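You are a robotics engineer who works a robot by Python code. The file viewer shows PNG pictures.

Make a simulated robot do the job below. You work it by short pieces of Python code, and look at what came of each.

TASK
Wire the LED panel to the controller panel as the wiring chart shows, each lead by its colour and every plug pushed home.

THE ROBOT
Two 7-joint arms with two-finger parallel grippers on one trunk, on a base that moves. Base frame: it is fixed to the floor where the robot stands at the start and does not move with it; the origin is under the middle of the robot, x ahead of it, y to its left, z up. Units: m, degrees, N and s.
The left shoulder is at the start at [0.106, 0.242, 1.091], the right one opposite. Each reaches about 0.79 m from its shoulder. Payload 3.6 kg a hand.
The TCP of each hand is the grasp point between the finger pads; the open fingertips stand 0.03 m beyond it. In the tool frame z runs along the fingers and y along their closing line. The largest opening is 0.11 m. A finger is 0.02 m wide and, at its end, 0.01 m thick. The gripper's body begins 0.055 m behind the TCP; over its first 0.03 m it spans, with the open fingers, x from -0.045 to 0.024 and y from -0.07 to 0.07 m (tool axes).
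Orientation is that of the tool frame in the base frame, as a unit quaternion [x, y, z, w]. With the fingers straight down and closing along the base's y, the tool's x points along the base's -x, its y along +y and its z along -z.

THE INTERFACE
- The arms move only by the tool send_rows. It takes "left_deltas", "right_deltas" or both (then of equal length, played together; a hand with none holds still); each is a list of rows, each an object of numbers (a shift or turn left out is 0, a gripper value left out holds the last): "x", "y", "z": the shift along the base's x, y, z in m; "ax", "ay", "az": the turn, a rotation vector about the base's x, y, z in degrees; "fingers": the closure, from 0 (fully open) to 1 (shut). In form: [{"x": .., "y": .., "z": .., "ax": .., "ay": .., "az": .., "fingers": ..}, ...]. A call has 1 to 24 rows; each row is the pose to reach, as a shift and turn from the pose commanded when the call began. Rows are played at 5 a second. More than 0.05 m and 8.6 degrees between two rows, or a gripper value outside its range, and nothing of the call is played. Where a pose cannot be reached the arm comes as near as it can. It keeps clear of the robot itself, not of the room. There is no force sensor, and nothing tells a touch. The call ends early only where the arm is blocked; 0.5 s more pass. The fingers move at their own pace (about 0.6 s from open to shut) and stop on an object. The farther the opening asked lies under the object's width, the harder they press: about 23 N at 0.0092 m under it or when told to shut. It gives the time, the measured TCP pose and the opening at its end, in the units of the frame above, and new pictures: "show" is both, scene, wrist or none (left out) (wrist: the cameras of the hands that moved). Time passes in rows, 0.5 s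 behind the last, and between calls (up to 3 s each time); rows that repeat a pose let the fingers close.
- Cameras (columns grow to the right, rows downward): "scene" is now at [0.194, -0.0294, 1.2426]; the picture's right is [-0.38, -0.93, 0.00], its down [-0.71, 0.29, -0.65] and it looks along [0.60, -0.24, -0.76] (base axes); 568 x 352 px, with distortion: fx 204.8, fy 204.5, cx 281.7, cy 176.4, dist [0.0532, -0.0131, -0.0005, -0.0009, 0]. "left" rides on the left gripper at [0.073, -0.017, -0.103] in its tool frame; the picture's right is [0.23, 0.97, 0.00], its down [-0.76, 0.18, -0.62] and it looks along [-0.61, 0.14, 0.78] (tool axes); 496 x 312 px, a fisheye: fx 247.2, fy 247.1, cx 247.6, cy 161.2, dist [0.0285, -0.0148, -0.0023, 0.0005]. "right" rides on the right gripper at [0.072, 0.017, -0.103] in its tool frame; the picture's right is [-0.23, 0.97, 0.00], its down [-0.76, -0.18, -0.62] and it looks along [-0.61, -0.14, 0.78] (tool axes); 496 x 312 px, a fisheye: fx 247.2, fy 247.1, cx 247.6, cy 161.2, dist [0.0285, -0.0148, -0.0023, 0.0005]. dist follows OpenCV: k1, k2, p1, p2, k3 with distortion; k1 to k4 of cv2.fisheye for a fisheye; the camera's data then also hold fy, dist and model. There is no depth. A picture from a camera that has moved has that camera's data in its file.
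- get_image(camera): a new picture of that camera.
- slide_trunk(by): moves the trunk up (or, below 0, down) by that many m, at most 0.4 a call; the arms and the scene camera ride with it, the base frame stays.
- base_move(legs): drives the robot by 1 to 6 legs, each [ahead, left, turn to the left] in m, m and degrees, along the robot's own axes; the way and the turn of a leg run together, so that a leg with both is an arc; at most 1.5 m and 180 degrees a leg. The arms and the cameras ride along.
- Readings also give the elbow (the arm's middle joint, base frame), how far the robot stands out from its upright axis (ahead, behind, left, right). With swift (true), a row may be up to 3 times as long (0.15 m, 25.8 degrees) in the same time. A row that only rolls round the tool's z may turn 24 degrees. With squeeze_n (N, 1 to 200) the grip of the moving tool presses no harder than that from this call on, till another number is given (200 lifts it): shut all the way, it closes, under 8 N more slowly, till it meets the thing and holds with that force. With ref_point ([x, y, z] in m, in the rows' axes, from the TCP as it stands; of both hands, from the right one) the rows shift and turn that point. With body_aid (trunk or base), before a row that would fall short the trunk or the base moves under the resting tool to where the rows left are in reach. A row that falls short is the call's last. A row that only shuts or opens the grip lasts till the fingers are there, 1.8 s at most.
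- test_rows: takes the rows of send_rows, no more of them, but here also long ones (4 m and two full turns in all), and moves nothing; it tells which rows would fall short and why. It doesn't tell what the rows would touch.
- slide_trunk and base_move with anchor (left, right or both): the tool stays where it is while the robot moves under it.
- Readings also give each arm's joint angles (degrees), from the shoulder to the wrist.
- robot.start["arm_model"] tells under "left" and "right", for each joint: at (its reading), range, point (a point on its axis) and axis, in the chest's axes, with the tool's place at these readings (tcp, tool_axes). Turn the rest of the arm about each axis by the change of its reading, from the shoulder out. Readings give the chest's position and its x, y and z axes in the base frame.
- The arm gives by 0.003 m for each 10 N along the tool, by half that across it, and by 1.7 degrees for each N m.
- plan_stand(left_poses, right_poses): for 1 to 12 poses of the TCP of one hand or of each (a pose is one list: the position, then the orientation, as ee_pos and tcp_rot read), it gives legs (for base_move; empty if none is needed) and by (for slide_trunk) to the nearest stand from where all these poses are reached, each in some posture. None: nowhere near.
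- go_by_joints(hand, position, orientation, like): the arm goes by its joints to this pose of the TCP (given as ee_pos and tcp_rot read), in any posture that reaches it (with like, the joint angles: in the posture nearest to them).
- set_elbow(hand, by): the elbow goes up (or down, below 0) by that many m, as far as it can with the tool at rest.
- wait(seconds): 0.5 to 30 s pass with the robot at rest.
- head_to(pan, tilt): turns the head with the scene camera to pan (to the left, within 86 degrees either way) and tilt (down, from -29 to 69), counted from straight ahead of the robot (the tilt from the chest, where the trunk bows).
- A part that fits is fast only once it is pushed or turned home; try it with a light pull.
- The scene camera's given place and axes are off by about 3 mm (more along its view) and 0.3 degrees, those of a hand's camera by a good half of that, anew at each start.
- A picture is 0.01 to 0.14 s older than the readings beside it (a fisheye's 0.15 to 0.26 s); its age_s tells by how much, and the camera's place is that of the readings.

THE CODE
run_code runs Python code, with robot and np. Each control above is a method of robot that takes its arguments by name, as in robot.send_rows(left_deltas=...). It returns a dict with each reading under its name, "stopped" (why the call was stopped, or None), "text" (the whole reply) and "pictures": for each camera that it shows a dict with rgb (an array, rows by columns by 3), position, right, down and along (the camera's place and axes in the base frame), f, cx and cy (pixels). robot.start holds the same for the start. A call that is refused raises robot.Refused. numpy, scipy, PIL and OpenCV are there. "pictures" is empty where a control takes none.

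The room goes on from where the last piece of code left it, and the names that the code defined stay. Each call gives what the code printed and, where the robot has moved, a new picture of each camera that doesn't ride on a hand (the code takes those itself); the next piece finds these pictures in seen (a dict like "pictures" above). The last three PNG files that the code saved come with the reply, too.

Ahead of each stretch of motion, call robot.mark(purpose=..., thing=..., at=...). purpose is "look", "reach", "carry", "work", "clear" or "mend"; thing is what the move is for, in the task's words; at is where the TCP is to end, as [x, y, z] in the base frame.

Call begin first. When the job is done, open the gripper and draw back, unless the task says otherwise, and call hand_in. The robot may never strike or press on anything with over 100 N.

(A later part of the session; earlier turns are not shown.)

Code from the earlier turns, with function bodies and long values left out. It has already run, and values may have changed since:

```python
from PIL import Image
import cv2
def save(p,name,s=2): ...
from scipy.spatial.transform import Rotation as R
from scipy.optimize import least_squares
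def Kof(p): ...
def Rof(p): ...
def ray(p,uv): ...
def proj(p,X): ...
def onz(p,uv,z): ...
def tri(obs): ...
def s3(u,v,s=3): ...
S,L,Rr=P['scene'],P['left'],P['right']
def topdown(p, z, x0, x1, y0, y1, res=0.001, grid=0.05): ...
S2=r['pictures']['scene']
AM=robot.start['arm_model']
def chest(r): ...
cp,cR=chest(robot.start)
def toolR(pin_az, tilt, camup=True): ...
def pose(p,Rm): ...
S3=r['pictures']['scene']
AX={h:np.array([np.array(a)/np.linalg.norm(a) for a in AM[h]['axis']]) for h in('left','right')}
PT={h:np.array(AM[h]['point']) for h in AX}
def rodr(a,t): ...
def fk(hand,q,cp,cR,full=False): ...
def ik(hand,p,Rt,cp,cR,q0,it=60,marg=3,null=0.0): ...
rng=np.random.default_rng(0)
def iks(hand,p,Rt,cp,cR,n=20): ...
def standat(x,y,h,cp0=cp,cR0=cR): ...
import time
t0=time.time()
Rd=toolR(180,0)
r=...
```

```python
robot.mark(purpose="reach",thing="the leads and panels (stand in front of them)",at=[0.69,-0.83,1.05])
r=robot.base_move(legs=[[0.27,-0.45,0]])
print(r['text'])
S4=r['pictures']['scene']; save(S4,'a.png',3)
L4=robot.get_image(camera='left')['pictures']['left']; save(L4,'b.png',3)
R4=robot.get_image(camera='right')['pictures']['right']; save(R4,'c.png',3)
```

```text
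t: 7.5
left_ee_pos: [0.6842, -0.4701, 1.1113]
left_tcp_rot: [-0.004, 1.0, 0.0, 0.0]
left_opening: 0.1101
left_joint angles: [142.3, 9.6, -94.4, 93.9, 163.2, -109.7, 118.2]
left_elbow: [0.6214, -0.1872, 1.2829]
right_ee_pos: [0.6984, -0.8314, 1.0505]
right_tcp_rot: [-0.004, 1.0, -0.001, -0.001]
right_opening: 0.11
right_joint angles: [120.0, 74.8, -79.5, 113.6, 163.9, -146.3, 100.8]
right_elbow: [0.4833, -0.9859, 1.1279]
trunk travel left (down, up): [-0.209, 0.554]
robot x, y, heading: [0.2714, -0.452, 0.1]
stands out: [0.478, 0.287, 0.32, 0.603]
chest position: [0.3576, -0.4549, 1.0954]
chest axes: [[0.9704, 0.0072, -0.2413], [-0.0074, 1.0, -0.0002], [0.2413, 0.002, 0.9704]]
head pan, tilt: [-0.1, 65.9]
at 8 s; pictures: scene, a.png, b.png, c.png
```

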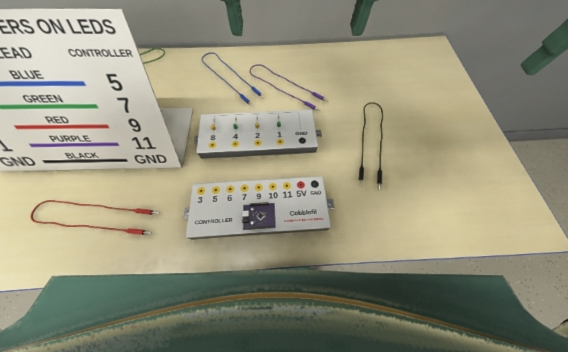

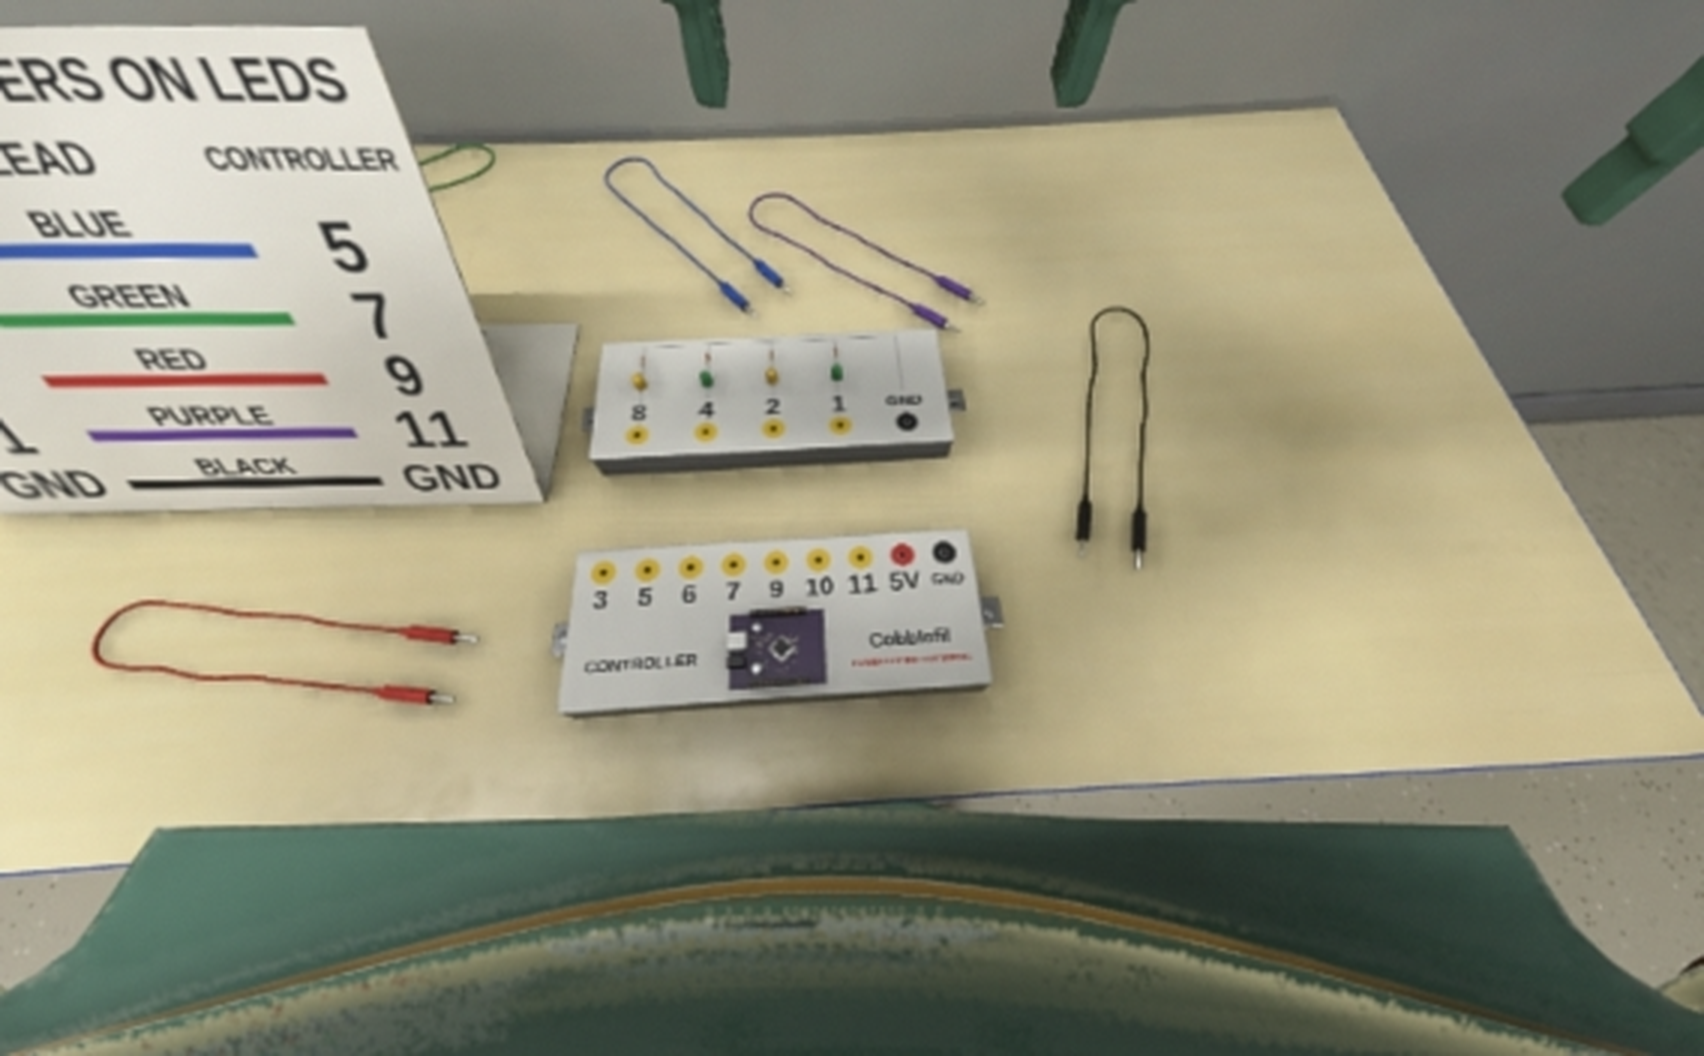

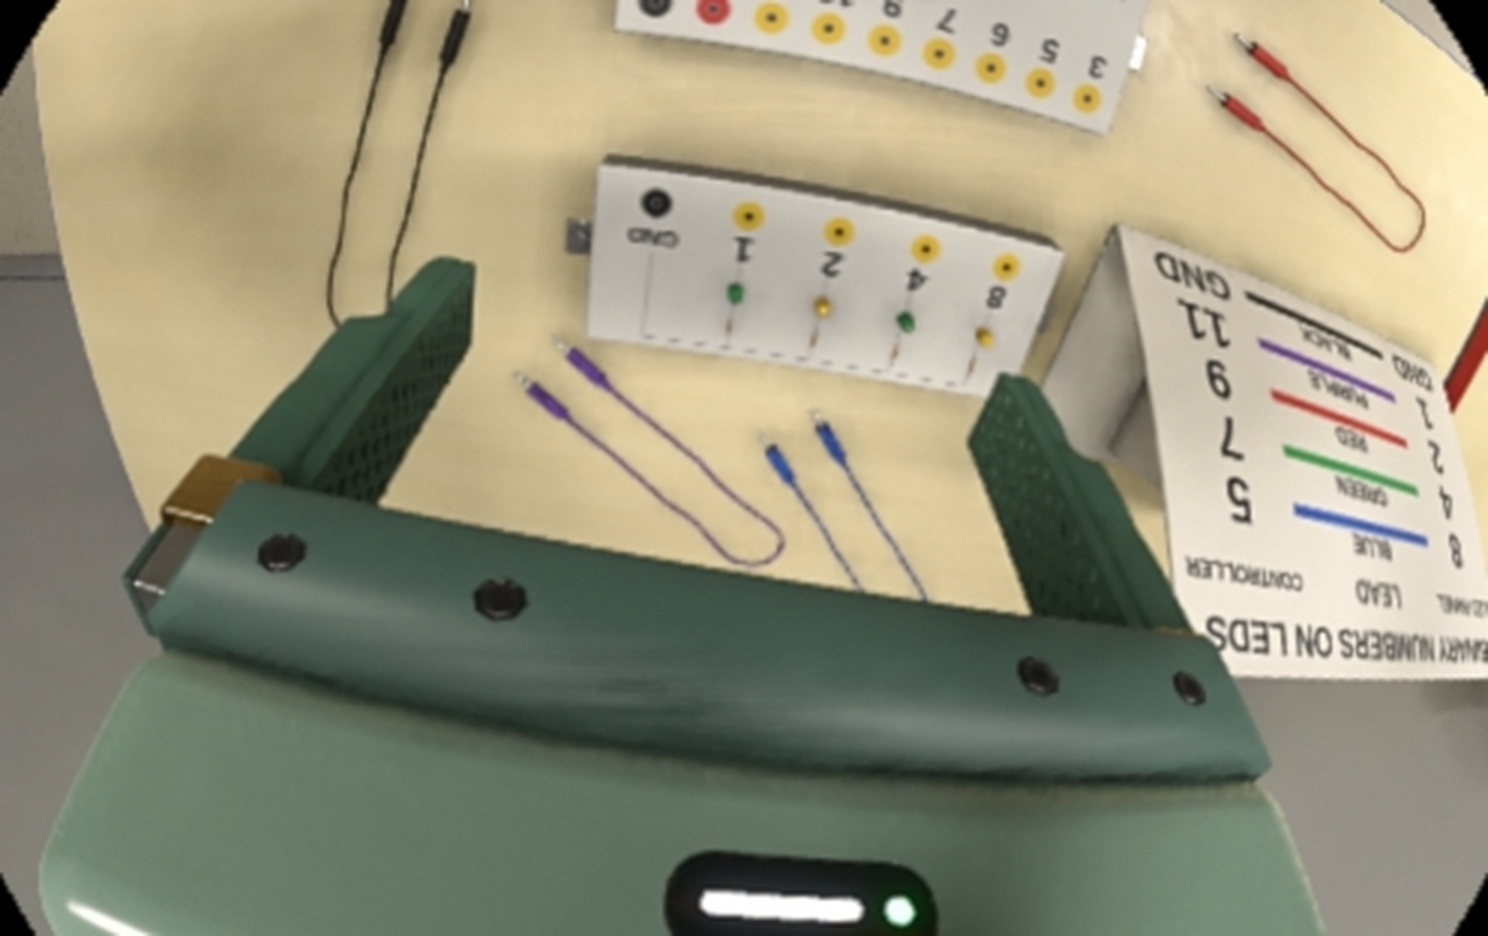

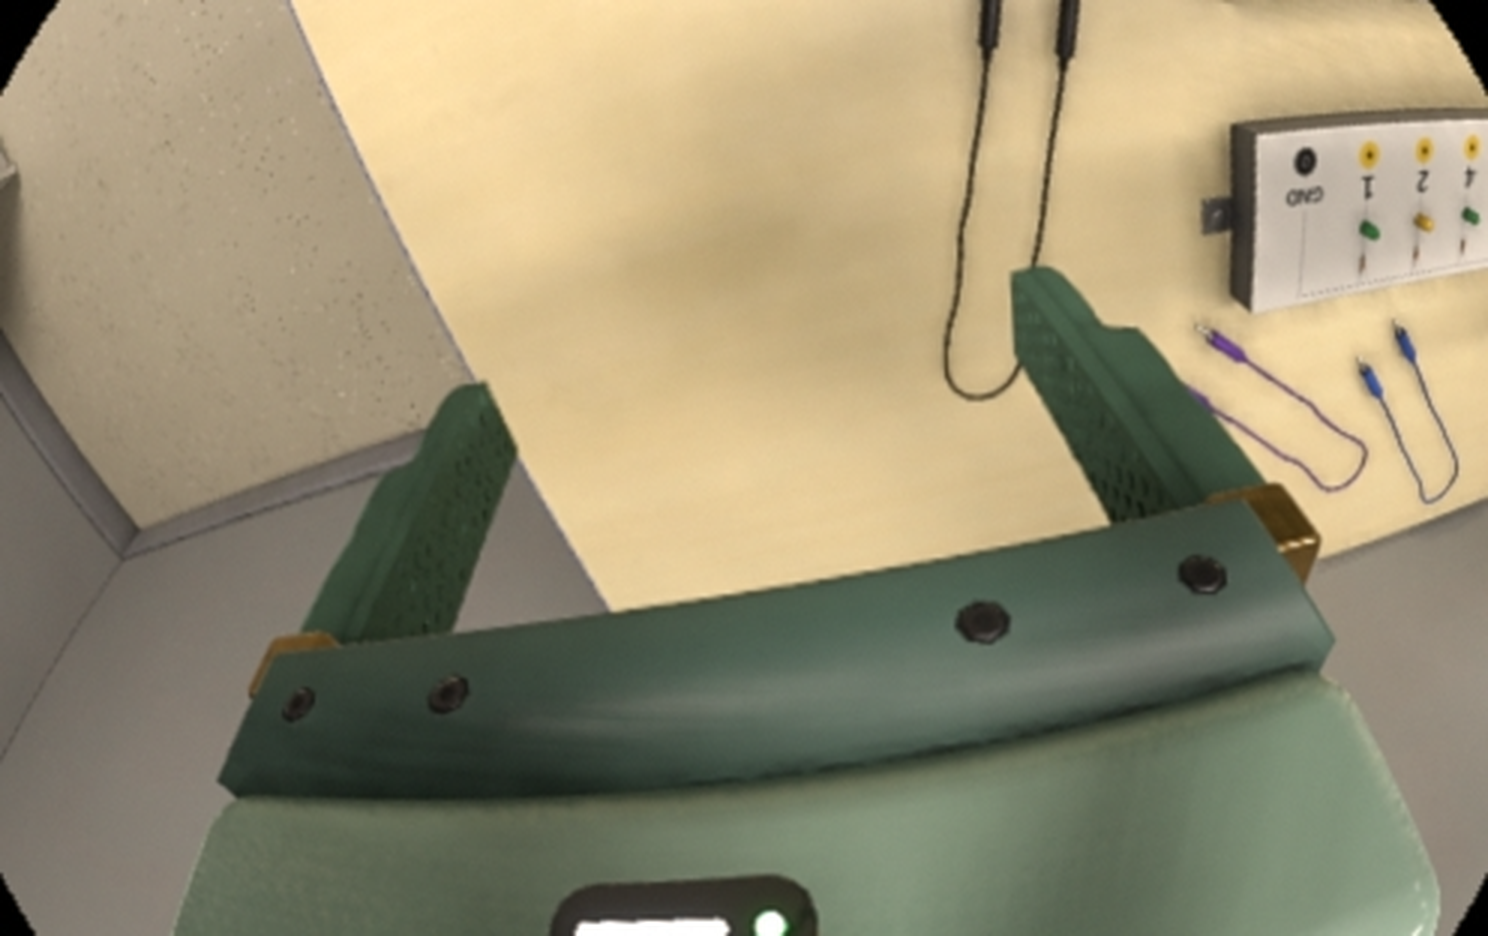

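```python
Image.fromarray(topdown(S4,0.753,0.42,1.25,-0.9,0.35,0.00085,0.05)).save('a.png')
print('chart TR',tri([(S4,s3(366,28)),(L4,s3(1232,678))]))
print('chart BR',tri([(S4,s3(545,500)),(L4,s3(1118,227))]))
print('foot corner',onz(S4,s3(580,324),0.752))
for nm,a,b in [('L8',(637,435),(1006,267)),('L4',(705,432),(926,249)),('L2',(773,428),(839,232)),('L1',(840,425),(748,217)),('LG',(907,421),(656,203)),('C3',(603,572),(1087,98)),('C5',(647,570),(1040,83)),('C7',(733,565),(939,54)),('C9',(776,562),(884,40)),('C11',(860,557),(771,17))]:
    print(nm,tri([(S4,s3(*a)),(L4,s3(*b))]))
crop=S4['rgb'][30:80,120:180]; Image.fromarray(crop).resize((1200,1000),Image.BICUBIC).save('b.png')
```

```text
chart TR (array([ 0.7868, -0.227 ,  1.0501]), [array([-3.6, -4.2]), array([-1.8, -3.1])])
chart BR (array([ 0.6864, -0.2023,  0.7551]), [array([1.3, 0.5]), array([1.2, 0.9])])
foot corner [ 0.8806 -0.193   0.752 ]
L8 (array([ 0.7326, -0.2821,  0.7839]), [array([1.7, 0.7]), array([1.9, 1.2])])
L4 (array([ 0.7363, -0.3376,  0.7844]), [array([1.5, 0.5]), array([1.8, 1.1])])
L2 (array([ 0.7396, -0.3941,  0.7868]), [array([1.4, 0.4]), array([1.7, 0.9])])
L1 (array([ 0.7441, -0.4497,  0.7858]), [array([1.2, 0.3]), array([1.6, 0.7])])
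LG (array([ 0.7462, -0.5052,  0.7897]), [array([0.9, 0.2]), array([1.3, 0.5])])
C3 (array([ 0.6124, -0.2732,  0.7815]), [array([2. , 0.6]), array([2. , 1.3])])
C5 (array([ 0.6151, -0.3047,  0.7794]), [array([1.8, 0.5]), array([1.9, 1.2])])
C7 (array([ 0.6197, -0.369 ,  0.7795]), [array([1.5, 0.4]), array([1.8, 1. ])])
C9 (array([ 0.6217, -0.402 ,  0.7815]), [array([1.4, 0.3]), array([1.8, 0.9])])
C11 (array([ 0.626 , -0.466 ,  0.7827]), [array([1.2, 0.2]), array([1.6, 0.7])])
at 8 s; pictures: a.png, b.png
```

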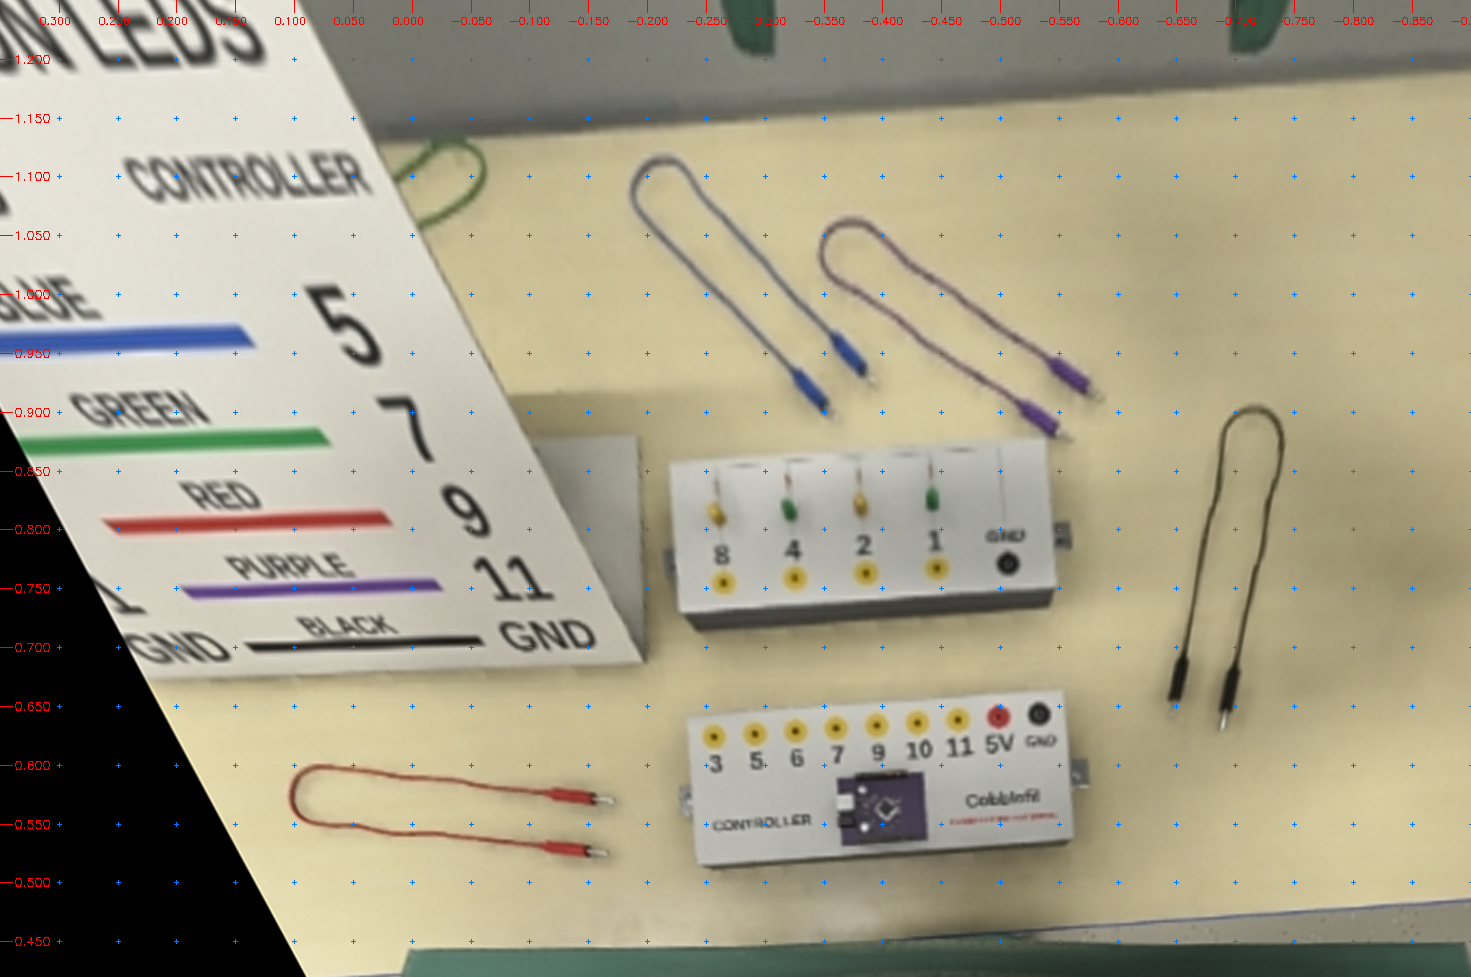

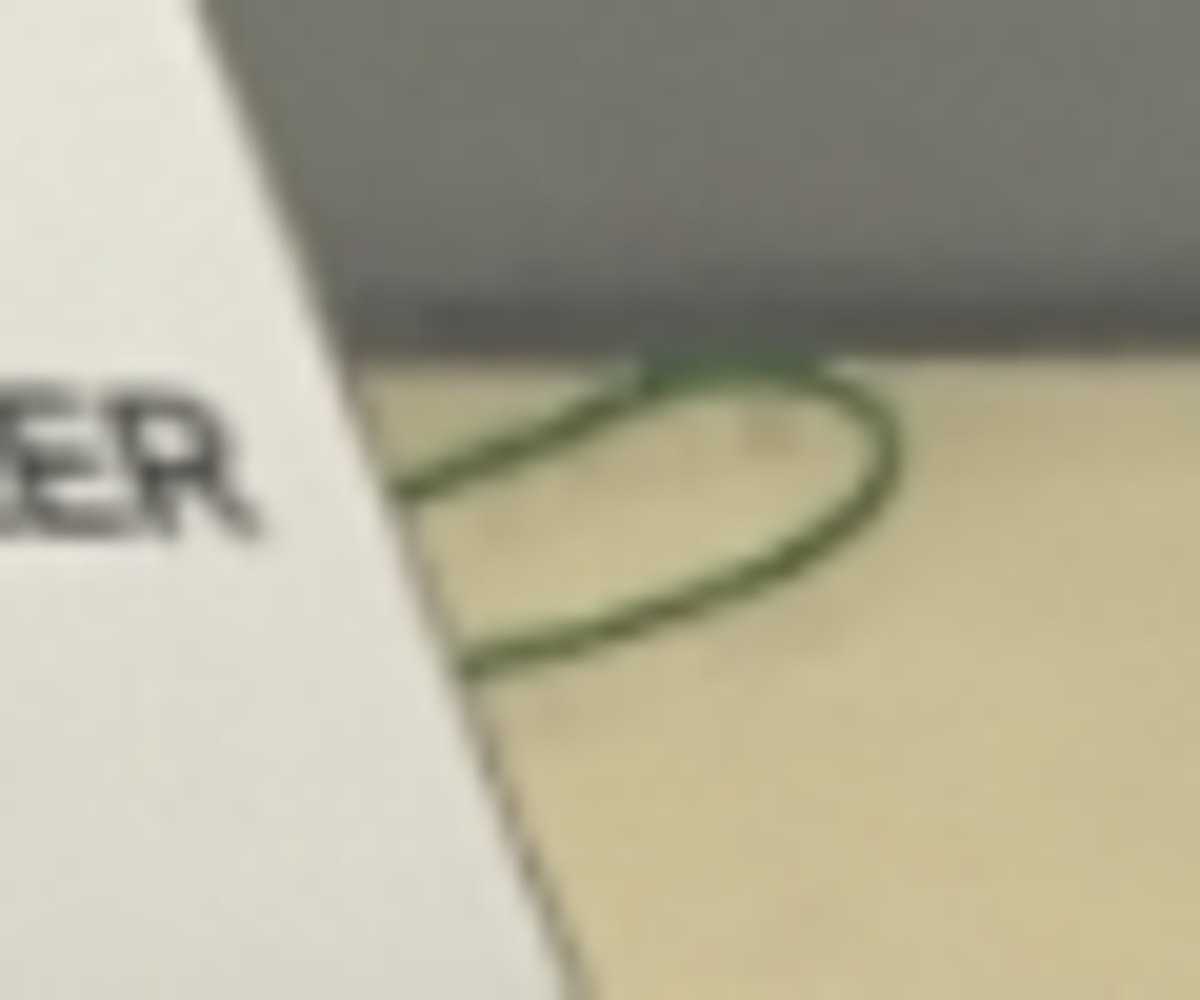

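```python
from scipy.spatial.transform import Slerp
from scipy.interpolate import CubicSpline, PchipInterpolator
LOG=[]
def state():
    global ST
    r=robot.get_image(camera='scene'); return r
ST=r
rr=robot.get_image(camera='scene'); print(rr.keys())
S4=rr['pictures']['scene']; print(S4['position'],S4['along'],S4['right'])
def cur(h,r=None):
    r=r or ST
    return np.array(r[h+'_ee_pos']),R.from_quat(r[h+'_tcp_rot']).as_matrix()
def insR(phi,tilt=45):
    # insertion: wrist leans toward azimuth phi, camera underneath; tilt = the pick tilt
    w=np.array([np.cos(np.radians(phi)),np.sin(np.radians(phi)),0]); t=np.radians(90-tilt)
    z=-np.sin(t)*w+np.cos(t)*np.array([0,0,-1.]); x=np.cos(t)*w+np.sin(t)*np.array([0,0,-1.])
    return np.array([x,np.cross(z,x),z]).T
def path(p0,R0,wps,vl=0.03,va=7.0,nmin=3,ease=True):
    # wps: list of (pos,R); smooth path through them, eased at both ends
    ps=np.array([p0]+[np.array(w[0],float) for w in wps]); Rs=R.from_matrix([R0]+[w[1] for w in wps])
    seg=[max(np.linalg.norm(ps[i+1]-ps[i])/vl,np.degrees((Rs[i+1]*Rs[i].inv()).magnitude())/va,1e-3) for i in range(len(ps)-1)]
    T=np.r_[0,np.cumsum(seg)]
    fp=PchipInterpolator(T,ps) if len(ps)>2 else (lambda t: ps[0]+np.outer(t/T[-1],ps[1]-ps[0]))
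    sl=Slerp(T,Rs)
    n=max(nmin,int(np.ceil(T[-1]))+(2 if ease else 0))
    while True:
        w=np.ones(n)
        if ease and n>=5: w[0]=w[-1]=0.35; w[1]=w[-2]=0.75
        elif ease and n>=3: w[0]=w[-1]=0.6
        t=np.minimum(np.cumsum(w)/w.sum()*T[-1],T[-1])
        PP=fp(t); RR=sl(t)
        dl=np.linalg.norm(np.diff(np.vstack([p0,PP]),axis=0),axis=1).max()
        Ra=R.concatenate([Rs[0],RR]); da=np.degrees((Ra[1:]*Ra[:-1].inv()).magnitude()).max()
        if dl<0.048 and da<8.4: break
        n+=1
    return [(PP[i],RR[i].as_matrix()) for i in range(n)]
def torows(p0,R0,pp,f=None):
    rows=[]
    for i,(p,Rm) in enumerate(pp):
        d=p-p0; a=np.degrees(R.from_matrix(Rm@R0.T).as_rotvec())
        row=dict(x=float(d[0]),y=float(d[1]),z=float(d[2]),ax=float(a[0]),ay=float(a[1]),az=float(a[2]))
        if f is not None: row['fingers']=float(f[i] if hasattr(f,'__len__') else f)
        rows.append(row)
    return rows
CMD={h:cur(h) for h in('left','right')}
def test(h,wps,**kw):
    p0,R0=CMD[h]; pp=path(p0,R0,wps,**kw)
    if len(pp)>24:
        idx=np.unique(np.linspace(0,len(pp)-1,24).round().astype(int)); n=len(pp); pp=[pp[i] for i in idx]
    else: n=len(pp)
    r=robot.test_rows(**{h+'_deltas':torows(p0,R0,pp)}); print(n,'rows:',r['text']); return r
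def fo(w): return 1-w/0.11
TZ=0.750
def graspTCP(G,az,tilt=45,tz=None,clear=0.001):
    # G: xy of the grip centre on the plug's axis; finger corner (-0.01,0,0.03) goes under it
    Rm=toolR(az,tilt); c=Rm@np.array([-0.01,0,0.03])
    return np.array([G[0],G[1],(TZ if tz is None else tz)+clear])-c,Rm
for nm,uv in [('A rear',(1085,503)),('A front',(1083,541)),('A tip',(1082,553)),('B rear',(1139,512)),('B front',(1138,551)),('B tip',(1137,568))]:
    print(nm,onz(S4,s3(*uv),0.756))
G=np.array([0.679,-0.654]); pg,Rg=graspTCP(G,168); print(pg)
test('right',[(pg+[0,0,0.055],Rg)])
test('right',[(pg+[0,0,0.055],Rg),(pg,Rg),(pg+[0,0,0.06],Rg),(np.array([0.73,-0.53,0.86]),insR(-135))])
```

```text
dict_keys(['stopped', 'text', 'taken', 'pictures'])
[ 0.4526 -0.4535  1.2232] [ 0.4075  0.0023 -0.9132] [ 0.006  -1.      0.0002]
A rear [ 0.6874 -0.6537  0.756 ]
A front [ 0.6525 -0.6469  0.756 ]
A tip [ 0.6419 -0.6445  0.756 ]
B rear [ 0.6792 -0.6969  0.756 ]
B front [ 0.6439 -0.6896  0.756 ]
B tip [ 0.6292 -0.686   0.756 ]
[ 0.6928 -0.6569  0.7793]
12 rows: every row is in reach
30 rows: every row is in reach
at 8 s; pictures: scene
```

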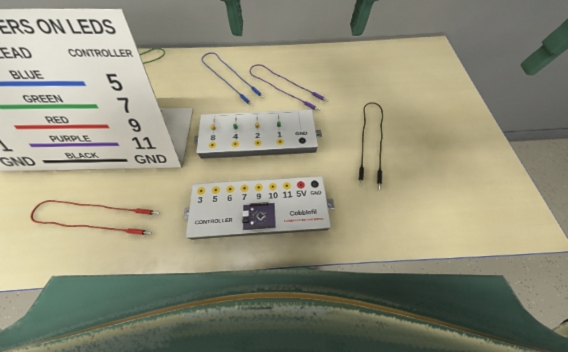

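```python
VIEWS=[]
def snap(c,tag=''):
    p=robot.get_image(camera=c)['pictures'][c]
    p=dict(p); p['cam']=c; p['tag']=tag; p['st']={k:v for k,v in ST.items() if k not in('pictures','text')}; VIEWS.append(p); return p
FING={'left':0.0,'right':0.0}
def play(hp,f={},**kw):
    # hp: {hand: list of poses}; f: {hand: list of closures}
    global ST
    n=max(len(v) for v in hp.values())
    hp={h:v+[v[-1]]*(n-len(v)) for h,v in hp.items()}
    f={h:list(v)+[v[-1]]*(n-len(v)) for h,v in f.items()}
    k=int(np.ceil(n/24)); cuts=np.linspace(0,n,k+1).round().astype(int)
    for a,b in zip(cuts[:-1],cuts[1:]):
        args={h+'_deltas':torows(*CMD[h],v[a:b],f[h][a:b] if h in f else None) for h,v in hp.items()}
        ST=robot.send_rows(**args,**kw)
        for h,v in hp.items():
            CMD[h]=v[b-1]
            if h in f: FING[h]=f[h][b-1]
        if ST['stopped']:
            print('STOPPED',ST['text'])
            for h in hp: CMD[h]=cur(h)
            break
    for h in hp: rep(h)
    return ST
def rep(h):
    p,Rm=cur(h); print(h,'t',ST['t'],'pos',p,'err mm',((p-CMD[h][0])*1000).round(1),'rot err',np.degrees(R.from_matrix(Rm@CMD[h][1].T).as_rotvec()).round(2),'open',ST[h+'_opening'],'q',ST[h+'_joint angles'],'elbow',ST[h+'_elbow'],'chest',ST['chest position'])
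def go(h,wps,f=None,fs=(0,0.8),vl=0.03,va=7.0,nmin=3,**kw):
    pp=path(*CMD[h],wps,vl=vl,va=va,nmin=nmin); ff={}
    if f is not None:
        s=np.clip((np.arange(1,len(pp)+1)/len(pp)-fs[0])/(fs[1]-fs[0]),0,1); ff={h:list(FING[h]+(f-FING[h])*s)}
    return play({h:pp},ff,**kw)
G=np.array([0.675,-0.6512]); pg,Rg=graspTCP(G,169)
robot.mark(purpose="reach",thing="black lead's first plug",at=[float(v) for v in pg])
go('right',[(pg+[0,0,0.045],Rg)],f=fo(0.034))
V=snap('right','blackA pre'); save(V,'a.png',3)
Sx=snap('scene'); save(Sx,'b.png',3)
```

```text
right t 10.3 pos [ 0.688  -0.6535  0.8252] err mm [-0.9  0.4  0.9] rot err [ 0.   -0.11 -0.06] open 0.0342 q [91.6, 41.7, -96.3, 91.4, 161.2, -121.2, 102.3] elbow [0.6275, -0.878, 1.0335] chest [0.3577, -0.4542, 1.0969]
at 10 s; pictures: scene, a.png, b.png
```

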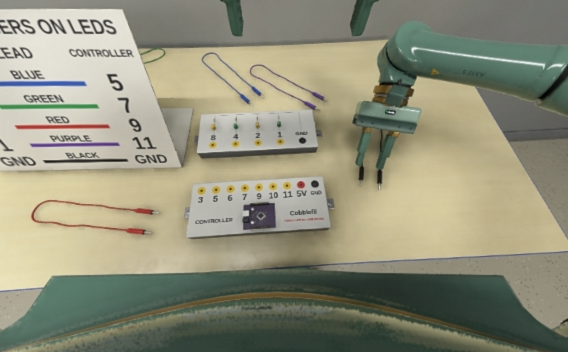

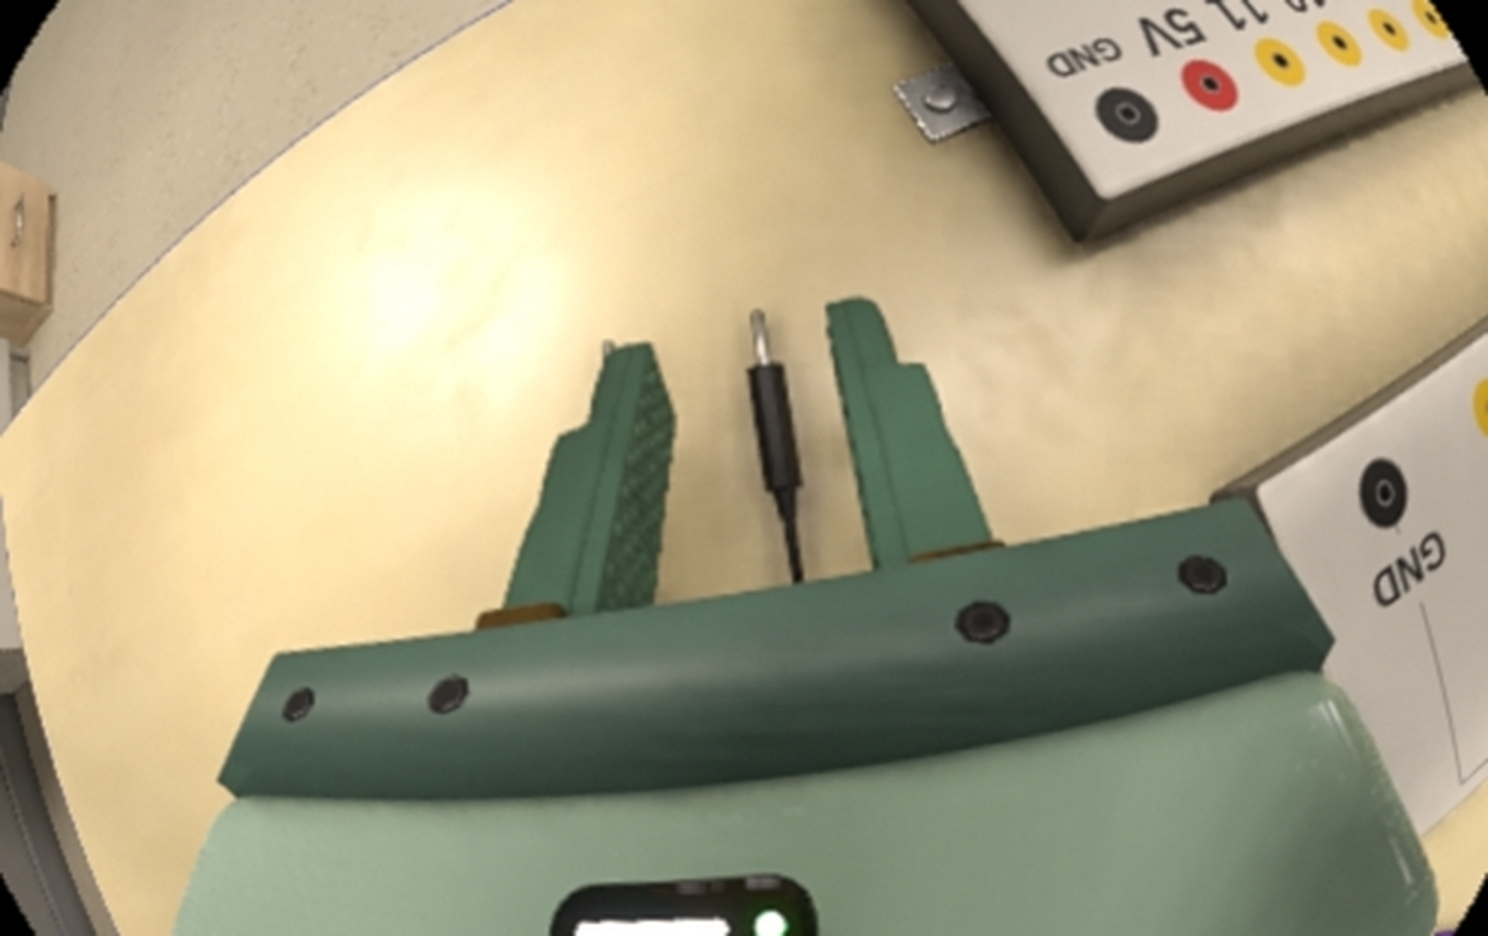

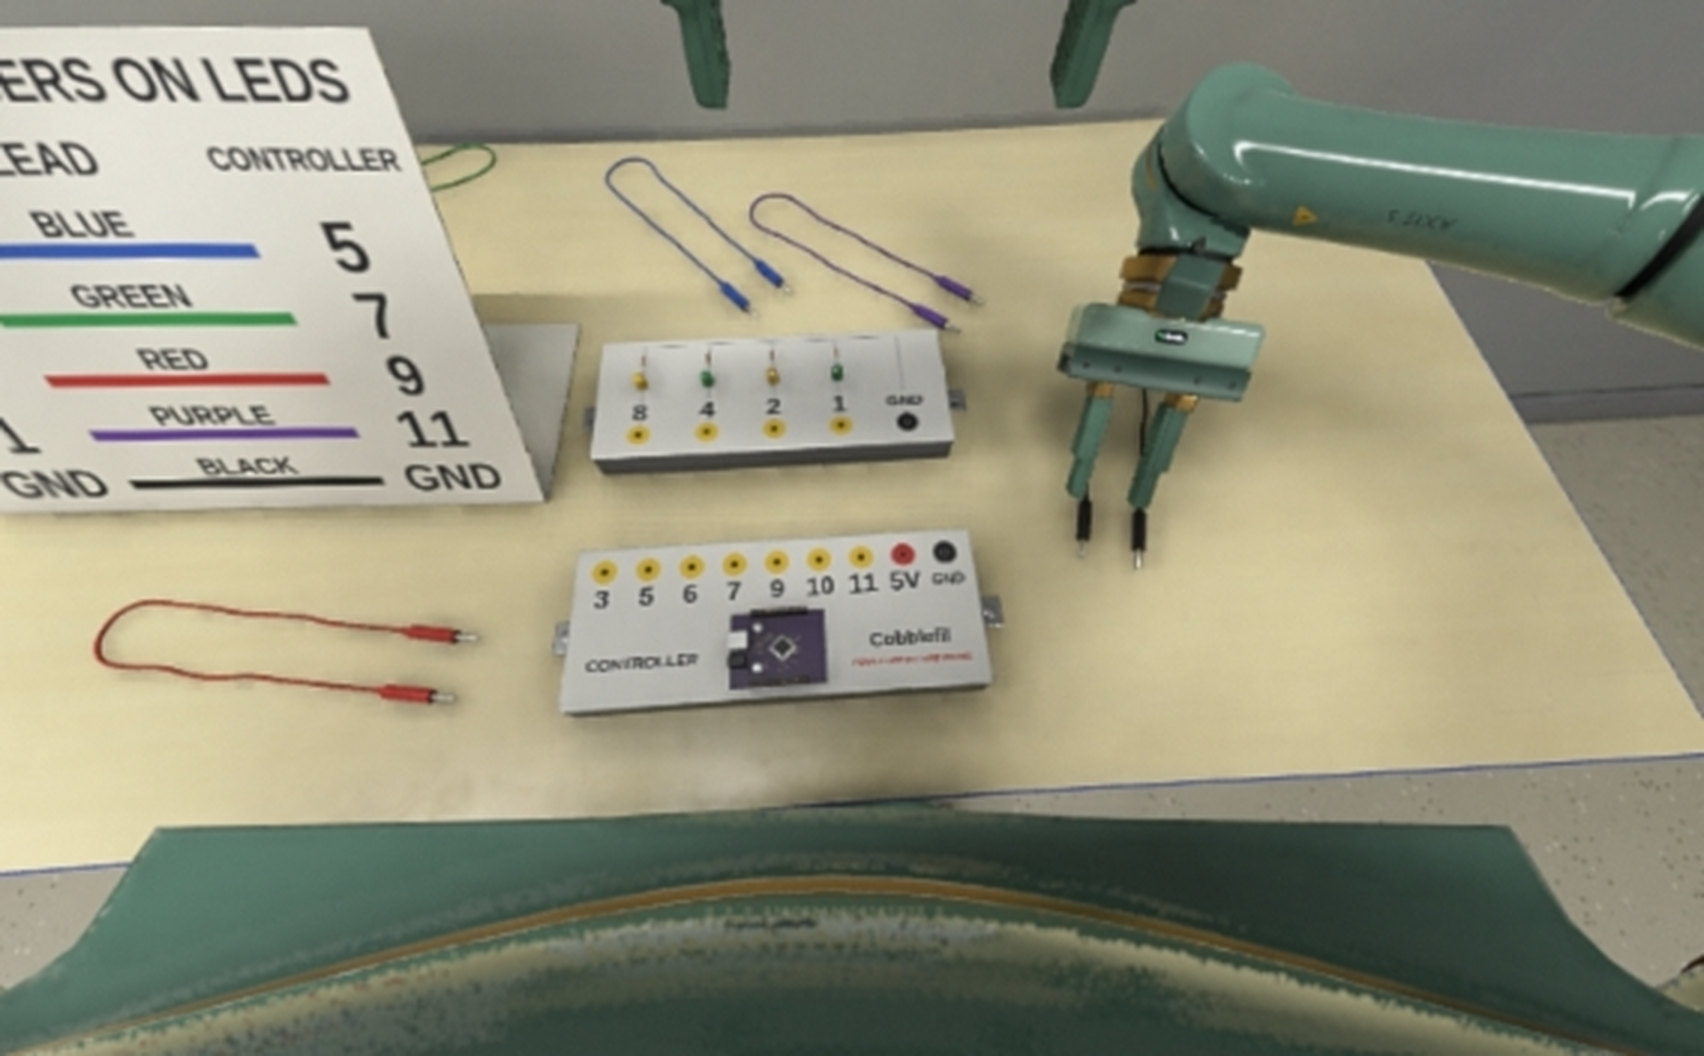

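```python
from scipy.ndimage import map_coordinates, gaussian_filter
def projv(p,X):
    X=np.array(X,float).reshape(-1,3); c=(X-p['position'])@Rof(p)
    if p['model']=='fisheye':
        r=np.hypot(c[:,0],c[:,1]); th=np.arctan2(r,c[:,2]); k=p['dist']
        td=th*(1+k[0]*th**2+k[1]*th**4+k[2]*th**6+k[3]*th**8); s=td/np.maximum(r,1e-12)
        return np.c_[p['f']*c[:,0]*s+p['cx'],p['fy']*c[:,1]*s+p['cy']]
    x=c[:,0]/c[:,2];y=c[:,1]/c[:,2];k=p['dist'];r2=x*x+y*y; f=1+k[0]*r2+k[1]*r2**2+k[4]*r2**3
    return np.c_[p['f']*(x*f+2*k[2]*x*y+k[3]*(r2+2*x*x))+p['cx'],p['fy']*(y*f+k[2]*(r2+2*y*y)+2*k[3]*x*y)+p['cy']]
def proj(p,X):
    uv=projv(p,X); return uv[0] if np.ndim(X)==1 else uv
def samp(img,uv): return map_coordinates(img,[uv[:,1],uv[:,0]],order=1,mode='nearest')
def chan(p,kind):
    a=p['rgb'].astype(float)
    return a[...,2] if kind!='k' else a.mean(2)
def disc(p,X0,kind='y',r0=0.0095,search=0.007,mask=None):
    # find a flat disc's centre on the plane z=X0[2]; returns pixel, centre, radius, rms, count
    img=chan(p,kind); c=np.array(X0,float)
    an=np.linspace(0,2*np.pi,48,endpoint=False); D=np.c_[np.cos(an),np.sin(an),0*an]
    if search:
        best=None
        for dx in np.arange(-search,search+1e-9,0.001):
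            for dy in np.arange(-search,search+1e-9,0.001):
                cc=c+[dx,dy,0]; s=samp(img,projv(p,cc+D*(r0+0.002))).mean()-samp(img,projv(p,cc+D*(r0-0.002))).mean()
                if best is None or s>best[0]: best=(s,cc)
        c=best[1]
    rad=r0
    for it in range(3):
        rs=np.linspace(rad-0.003,rad+0.003,25); pts=[]
        Xs=c+D[:,None,:]*rs[None,:,None]; uv=projv(p,Xs.reshape(-1,3)); I=samp(img,uv).reshape(48,-1)
        lo=I[:,:4].mean(1);hi=I[:,-4:].mean(1); con=hi-lo
        inb=((uv[:,0]>0.5)&(uv[:,0]<img.shape[1]-1.5)&(uv[:,1]>0.5)&(uv[:,1]<img.shape[0]-1.5)).reshape(48,-1).all(1)
        ok=(con>0.6*np.percentile(con,75))&(con>25)&inb
        if ok.sum()<20: return None
        fr=np.clip((hi[:,None]-I)/np.maximum(con,1)[:,None],-0.2,1.2); re=rs[0]+np.trapezoid(fr,rs,axis=1)
        E=(c+D*re[:,None])[ok,:2]
        f=least_squares(lambda v:np.linalg.norm(E-v[:2],axis=1)-v[2],[c[0],c[1],rad],loss='soft_l1',f_scale=0.0002,x_scale=0.001)
        c=np.array([f.x[0],f.x[1],c[2]]); rad=f.x[2]
    return proj(p,c),c,rad,np.sqrt(np.mean(f.fun**2)),int(ok.sum())
CN=['C3','C5','C6','C7','C9','C10','C11','C5V','CG']; LN=['L8','L4','L2','L1','LG']
def socks(v):
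    # v: cx,cy,cang,cpitch, lx,ly,lang,lpitch, zc, zl
    o={}
    for i,n in enumerate(CN): o[n]=np.array([v[0]+(i-4)*v[3]*np.sin(v[2]),v[1]-(i-4)*v[3]*np.cos(v[2]),v[8]])
    for i,n in enumerate(LN): o[n]=np.array([v[4]+(i-2)*v[7]*np.sin(v[6]),v[5]-(i-2)*v[7]*np.cos(v[6]),v[9]])
    return o
SV=np.array([0.622,-0.402,0.068,0.032,0.741,-0.394,0.068,0.056,0.782,0.782])
SK=socks(SV)
L5=snap('left'); 
for p,c in((S,'scene'),(S3,'scene'),(S4,'scene'),(L,'left'),(L4,'left'),(Rr,'right'),(R4,'right')): p['cam']=c
views=[(S,0),(S3,0),(L,0),(Rr,0),(S4,1),(Sx,1),(L5,1),(R4,1),(V,1)]
def detect(p,names=None,search=0.007,SKx=None,verbose=True):
    out={}
    for n,X in (SKx or SK).items():
        if names and n not in names: continue
        uv=proj(p,X)
        if not(2<uv[0]<p['rgb'].shape[1]-3 and 2<uv[1]<p['rgb'].shape[0]-3) or (X-p['position'])@p['along']<0.02: continue
        d=disc(p,X,'k' if n[1]=='G' else 'y',search=search)
        if d is None: continue
        if d[4]>=34 and 0.0085<d[2]<0.0115 and d[3]<0.0006: out[n]=d[0]
        if verbose: print(' ',n,((d[1]-X)*1000).round(1)[:2],round(d[2]*1000,2),round(d[3]*1000,2),d[4],'*' if n in out else '',end=';')
    if verbose: print()
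    return out
for p,b in views: print(p['cam'],b); p['det']=detect(p)
```

```text
scene 0
  C3 [2.  2.1] 8.69 0.08 48 *;  C5 [1.8 2.1] 8.82 0.13 46 *;  C6 [1.8 1.9] 8.75 0.11 48 *;  C7 [2. 1.] 8.73 0.11 48 *;  C9 [1.9 1. ] 8.59 0.11 48 *;  C10 [2.2 0.9] 8.69 0.12 48 *;  C11 [ 3.1 -0.1] 8.71 0.1 48 *;  C5V [1.4 0.2] 8.77 0.12 48 *;  CG [2.9 0.1] 9.07 0.16 48 *;  L8 [4.  2.1] 8.74 0.15 46 *;  L4 [2.9 1.9] 8.9 0.1 48 *;  L2 [2.9 1.9] 8.99 0.1 48 *;  L1 [ 3. -0.] 8.91 0.11 48 *;  LG [3.1 1. ] 9.1 0.15 48 *;
scene 0
  C3 [ 1.2 -1. ] 8.86 0.12 48 *;  C5 [ 1.9 -1.1] 8.78 0.11 48 *;  C6 [ 2. -2.] 8.82 0.16 48 *;  C7 [ 1.8 -2. ] 8.86 0.12 44 *;  C9 [ 1.1 -2.1] 8.84 0.07 48 *;  C10 [ 1.9 -2.8] 8.86 0.07 48 *;  C11 [ 2. -3.] 8.91 0.05 48 *;  C5V [ 2.  -3.3] 8.88 0.08 48 *;  CG [ 2.2 -3.2] 9.01 0.1 48 *;  L8 [ 3.1 -0.9] 8.76 0.05 48 *;  L4 [ 3.  -1.1] 8.77 0.09 48 *;  L2 [ 2. -2.] 8.87 0.11 48 *;  L1 [ 1.9 -1.9] 8.87 0.11 48 *;  LG [ 3.1 -2.9] 9.03 0.12 48 *;
left 0
  C3 [-2.1 -1.2] 8.98 0.06 24 ;  C5 [-2.  -1.8] 8.82 0.05 48 *;  C6 [-2.2 -1.1] 8.76 0.06 48 *;  C7 [-2.1 -0.9] 8.73 0.06 48 *;  C9 [-2.1 -0.9] 8.78 0.05 48 *;  C10 [-2.1 -0.1] 8.74 0.05 48 *;  C11 [-2.  0.] 8.74 0.08 48 *;  C5V [-1.9  0.1] 8.64 0.09 48 *;  CG [-2.   1.1] 8.67 0.12 48 *;  L2 [-4.6  2.1] 8.41 0.08 24 ;  L1 [-3.2  1. ] 8.75 0.12 48 *;  LG [-3.1  1. ] 8.84 0.14 48 *;
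right 0
  C3 [-0.7 -0.7] 8.89 0.07 48 *;  C5 [-0.3 -0.4] 8.93 0.09 48 *;  C6 [-0.3 -0.3] 8.9 0.05 48 *;  C7 [-0.5 -0. ] 8.94 0.05 48 *;  C9 [-0.3  0. ] 8.93 0.06 48 *;  C10 [-0.2  0.1] 8.94 0.05 48 *;  C11 [-0.2  0.2] 8.9 0.06 48 *;  C5V [-0.3  0.4] 8.63 0.11 48 *;  CG [-0.4  0.7] 8.62 0.1 48 *;  L8 [ 0.  -0.1] 8.8 0.08 27 ;  L4 [-1.6 -0.2] 8.79 0.1 26 ;  L2 [0.6 0. ] 8.82 0.06 21 ;
scene 1
  C3 [0.1 5.3] 9.08 0.06 48 *;  C5 [0.2 4.9] 9.07 0.04 48 *;  C6 [0.2 4.1] 9.05 0.06 48 *;  C7 [0.7 4. ] 9.11 0.06 48 *;  C9 [0.3 3.6] 9.15 0.06 48 *;  C10 [0.3 3. ] 9.14 0.06 48 *;  C11 [0.7 2.7] 9.08 0.05 48 *;  C5V [0.8 2.1] 8.9 0.1 48 *;  CG [0.9 1.6] 8.88 0.11 48 *;  L8 [2.7 5.8] 8.98 0.08 48 *;  L4 [2.2 4.8] 9.1 0.05 48 *;  L2 [2.9 3.9] 9.1 0.06 48 *;  L1 [2.1 3.1] 9.0 0.11 48 *;  LG [2.9 2.4] 8.95 0.08 48 *;
scene 1
  C3 [0.3 4.9] 9.09 0.06 48 *;  C5 [0.6 4.2] 9.05 0.05 48 *;  C6 [0.7 3.8] 9.1 0.06 48 *;  C7 [0.8 3.2] 9.07 0.07 48 *;  C9 [0.8 2.9] 9.1 0.07 48 *;  C10 [0.8 2.4] 9.1 0.05 48 *;  C11 [0.9 2. ] 9.04 0.04 48 *;  C5V [1.  1.4] 8.86 0.1 48 *;  CG [1.  1.1] 8.84 0.08 48 *;  L8 [2.8 4.9] 8.96 0.07 48 *;  L4 [2.3 4. ] 9.07 0.05 48 *;  L2 [2.9 3.1] 9.14 0.05 48 *;  L1 [2.2 2.8] 8.97 0.11 48 *;  LG [2.9 1.9] 8.9 0.09 48 *;
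left 1
  C3 [-1.2 -4.9] 9.02 0.06 48 *;  C5 [-1.1 -4.8] 8.96 0.07 48 *;  C6 [-0.9 -4.7] 8.98 0.06 48 *;  C7 [-0.9 -4.2] 9.0 0.06 48 *;  C9 [-0.8 -4.2] 8.99 0.05 48 *;  C10 [-0.6 -4. ] 8.98 0.04 48 *;  C11 [-0.4 -3.8] 8.95 0.03 35 *;  C5V [-0.6 -3.6] 8.97 0.04 28 ;  L8 [-1.7 -4.6] 9.02 0.05 48 *;  L4 [-1.2 -4.1] 9.02 0.05 48 *;  L2 [-1.  -3.8] 9.0 0.05 48 *;  L1 [-0.8 -3.3] 8.97 0.05 48 *;  LG [-0.6 -3.1] 8.75 0.08 48 *;
right 1
  L4 [ 1.9 -3.9] 8.94 0.09 48 *;  L2 [ 1.9 -2.9] 8.86 0.07 48 *;  L1 [ 2.  -2.1] 8.9 0.08 48 *;  LG [ 2.1 -1.7] 8.71 0.07 48 *;
right 1
  C7 [ 3. -1.] 8.57 0.09 22 ;  C9 [ 2.9 -0.3] 8.97 0.13 39 *;  C10 [ 2.9 -0.1] 8.88 0.08 48 *;  C11 [3.  0.1] 8.84 0.07 48 *;  C5V [3.  0.3] 8.87 0.04 48 *;  CG [3.  0.6] 8.92 0.05 48 *;  LG [2.7 0.5] 8.88 0.05 48 *;
at 10 s; pictures: none, as the robot has not moved
```

```python
def disc(p,X0,kind='y',r0=0.009,search=0.007):
    img=chan(p,kind); c=np.array(X0,float)
    an=np.linspace(0,2*np.pi,48,endpoint=False); D=np.c_[np.cos(an),np.sin(an),0*an]
    if search:
        g=np.arange(-search,search+1e-9,0.001); O=np.array([(a,b,0) for a in g for b in g])
        s=(samp(img,projv(p,(c+O[:,None]+D[None]*(r0+0.002)).reshape(-1,3)))-samp(img,projv(p,(c+O[:,None]+D[None]*(r0-0.002)).reshape(-1,3)))).reshape(len(O),-1).mean(1)
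        c=c+O[s.argmax()]
    rad=r0
    for it in range(8):
        rs=np.linspace(rad-0.003,rad+0.003,25)
        Xs=c+D[:,None,:]*rs[None,:,None]; uv=projv(p,Xs.reshape(-1,3)); I=samp(img,uv).reshape(48,-1)
        lo=I[:,:4].mean(1);hi=I[:,-4:].mean(1); con=hi-lo
        inb=((uv[:,0]>0.5)&(uv[:,0]<img.shape[1]-1.5)&(uv[:,1]>0.5)&(uv[:,1]<img.shape[0]-1.5)).reshape(48,-1).all(1)
        ok=(con>0.6*np.percentile(con,75))&(con>25)&inb
        if ok.sum()<20: return None
        lo2=np.median(lo[ok]);hi2=np.median(hi[ok]); mid=(lo2+hi2)/2
        re=np.full(48,np.nan)
        for i in np.where(ok)[0]:
            k=np.where((I[i,:-1]<mid)&(I[i,1:]>=mid))[0]
            if len(k): k=k[np.abs(k-12).argmin()]; re[i]=rs[k]+(rs[1]-rs[0])*(mid-I[i,k])/(I[i,k+1]-I[i,k])
        ok&=~np.isnan(re)
        if ok.sum()<20: return None
        E=(D*re[:,None])[ok,:2]*1000
        f=least_squares(lambda v:np.linalg.norm(E-v[:2],axis=1)-v[2],[0.01,0.01,rad*1000],loss='soft_l1',f_scale=0.2)
        c=c+np.array([f.x[0],f.x[1],0])/1000; rad=f.x[2]/1000
        if np.hypot(*f.x[:2])<0.02: break
    return proj(p,c),c,rad,np.sqrt(np.mean(f.fun**2))/1000,int(ok.sum())
def detect(p,names=None,search=0.007,SKx=None,verbose=True):
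    out={}
    for n,X in (SKx or SK).items():
        if names and n not in names: continue
        uv=proj(p,X)
        if not(2<uv[0]<p['rgb'].shape[1]-3 and 2<uv[1]<p['rgb'].shape[0]-3) or (X-p['position'])@p['along']<0.02: continue
        d=disc(p,X,'k' if n[1]=='G' else 'y',search=search)
        if d is None: continue
        if d[4]>=40 and 0.008<d[2]<0.010 and d[3]<0.0006: out[n]=d[0]
        if verbose: print(' ',n,((d[1]-X)*1000).round(1)[:2],round(d[2]*1000,2),round(d[3]*1000,2),d[4],'*' if n in out else '',end=';')
    if verbose: print()
    return out
for p,b in views: p['det']=detect(p,verbose=False); print(p['cam'],b,list(p['det']))
def corr(p,m,b=None,e=None):
    # m: mount error (mm in cam axes, deg rotvec in cam axes)
    q=dict(p); Rc=Rof(p); pos=p['position']+Rc@m[:3]/1000; Rc=Rc@cv2.Rodrigues(np.radians(m[3:6]))[0]
    if e is not None: pos=pos+e[:3]/1000; Rc=cv2.Rodrigues(np.radians(e[3:]))[0]@Rc
    if b is not None:
        Rz=rodr([0,0,1],np.radians(b[2])); c0=np.array([0.65,-0.42,0]); pos=c0+Rz@(pos-c0)+np.array([b[0],b[1],0])/1000; Rc=Rz@Rc
    q['position']=pos; q['right'],q['down'],q['along']=Rc.T; return q
CI={'scene':0,'left':1,'right':2}
def bundle(views,ref,SV0):
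    bs=sorted({b for p,b in views}-{ref}); nv=len(views)
    sc=np.array([1e-3,1e-3,1e-3,1e-4,1e-3,1e-3,1e-3,1e-4,1e-3])
    def un(x):
        sv=SV0+np.r_[x[:9]*sc,x[8]*sc[8]+x[9]*1e-3]; M=x[10:28].reshape(3,6); B={b:x[28+3*i:31+3*i] for i,b in enumerate(bs)}; B[ref]=None
        return sv,M,B,x[28+3*len(bs):].reshape(nv,6)
    def res(x):
        sv,M,B,E=un(x); sk=socks(sv); out=[]
        for i,(p,b) in enumerate(views):
            q=corr(p,M[CI[p['cam']]],B[b],E[i]); ns=list(p['det'])
            if ns: out.append((projv(q,[sk[n] for n in ns])-np.array([p['det'][n] for n in ns])).ravel()/0.15)
            out.append(E[i]/np.array([.3,.3,.3,.05,.05,.05]))
        out+= [M[0]/np.array([3,3,4,.3,.3,.3]),M[1]/np.array([1.7,1.7,2.2,.17,.17,.17]),M[2]/np.array([1.7,1.7,2.2,.17,.17,.17]),[x[9]/0.3]]
        for b in bs: out.append(B[b]/np.array([8,8,1.]))
        return np.concatenate(out)
    f=least_squares(res,np.zeros(28+3*len(bs)+6*nv),loss='soft_l1',f_scale=2)
    sv,M,B,E=un(f.x); sd=np.sqrt(np.diag(np.linalg.inv(f.jac.T@f.jac)))
    print('rms',np.sqrt(np.mean(f.fun**2)),'sv',sv,'sd',sd[:10].round(2)); print('M',M.round(2),'sd',sd[10:28].reshape(3,6).round(2),'B',B); print(E.round(2))
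    return sv,M,B,E
SV,MM,BB,EE=bundle(views,1,SV); SK=socks(SV)
```

```text
scene 0 ['C3', 'C5', 'C9', 'C11', 'C5V', 'CG', 'L4', 'L2', 'LG']
scene 0 ['C3', 'C5', 'C6', 'C7', 'C9', 'C10', 'C11', 'C5V', 'CG', 'L8', 'L4', 'L2', 'L1', 'LG']
left 0 ['C5', 'C6', 'C7', 'C9', 'C10', 'C11', 'C5V', 'CG', 'LG']
right 0 ['C3', 'C5', 'C6', 'C7', 'C9', 'C10', 'C11', 'C5V', 'CG']
scene 1 ['C3', 'C5', 'C6', 'C7', 'C9', 'C10', 'C11', 'C5V', 'CG', 'L8', 'L4', 'L2', 'L1', 'LG']
scene 1 ['C3', 'C5', 'C6', 'C7', 'C9', 'C10', 'C11', 'C5V', 'CG', 'L8', 'L4', 'L2', 'L1', 'LG']
left 1 ['C3', 'C5', 'C6', 'C7', 'C9', 'C10', 'L8', 'L4', 'L2', 'L1', 'LG']
right 1 ['L4', 'L2', 'L1', 'LG']
right 1 ['C9', 'C10', 'C11', 'C5V', 'CG', 'LG']
rms 0.340807409847427 sv [ 0.6248 -0.4031  0.0703  0.032   0.7445 -0.3949  0.0696  0.056   0.7807  0.7807] sd [0.75 1.41 1.96 1.1  0.95 1.48 2.01 1.96 1.17 0.2 ]
M [[ 2.43 -0.93  8.55  0.04  0.13 -0.03]
 [ 2.02  2.36  0.52 -0.18 -0.11  0.06]
 [-2.01  1.46  0.37 -0.02  0.1  -0.02]] sd [[1.45 1.21 1.23 0.11 0.08 0.1 ]
 [1.31 1.34 1.11 0.14 0.09 0.09]
 [1.24 1.06 0.93 0.11 0.1  0.1 ]] B {0: array([0.5884, 0.5868, 0.0259]), 1: None}
[[-0.04 -0.01 -0.05  0.    0.02 -0.01]
 [ 0.08  0.01  0.07  0.01 -0.04  0.01]
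 [-0.06 -0.    0.03 -0.02  0.01  0.  ]
 [ 0.01 -0.    0.01 -0.   -0.   -0.  ]
 [ 0.04 -0.1  -0.03 -0.02  0.   -0.01]
 [-0.05  0.09 -0.02  0.01  0.02  0.01]
 [ 0.1   0.07  0.    0.02 -0.02 -0.01]
 [-0.04  0.09  0.08  0.03  0.    0.01]
 [-0.04 -0.14 -0.08 -0.02  0.    0.02]]
at 10 s; pictures: none, as the robot has not moved
```

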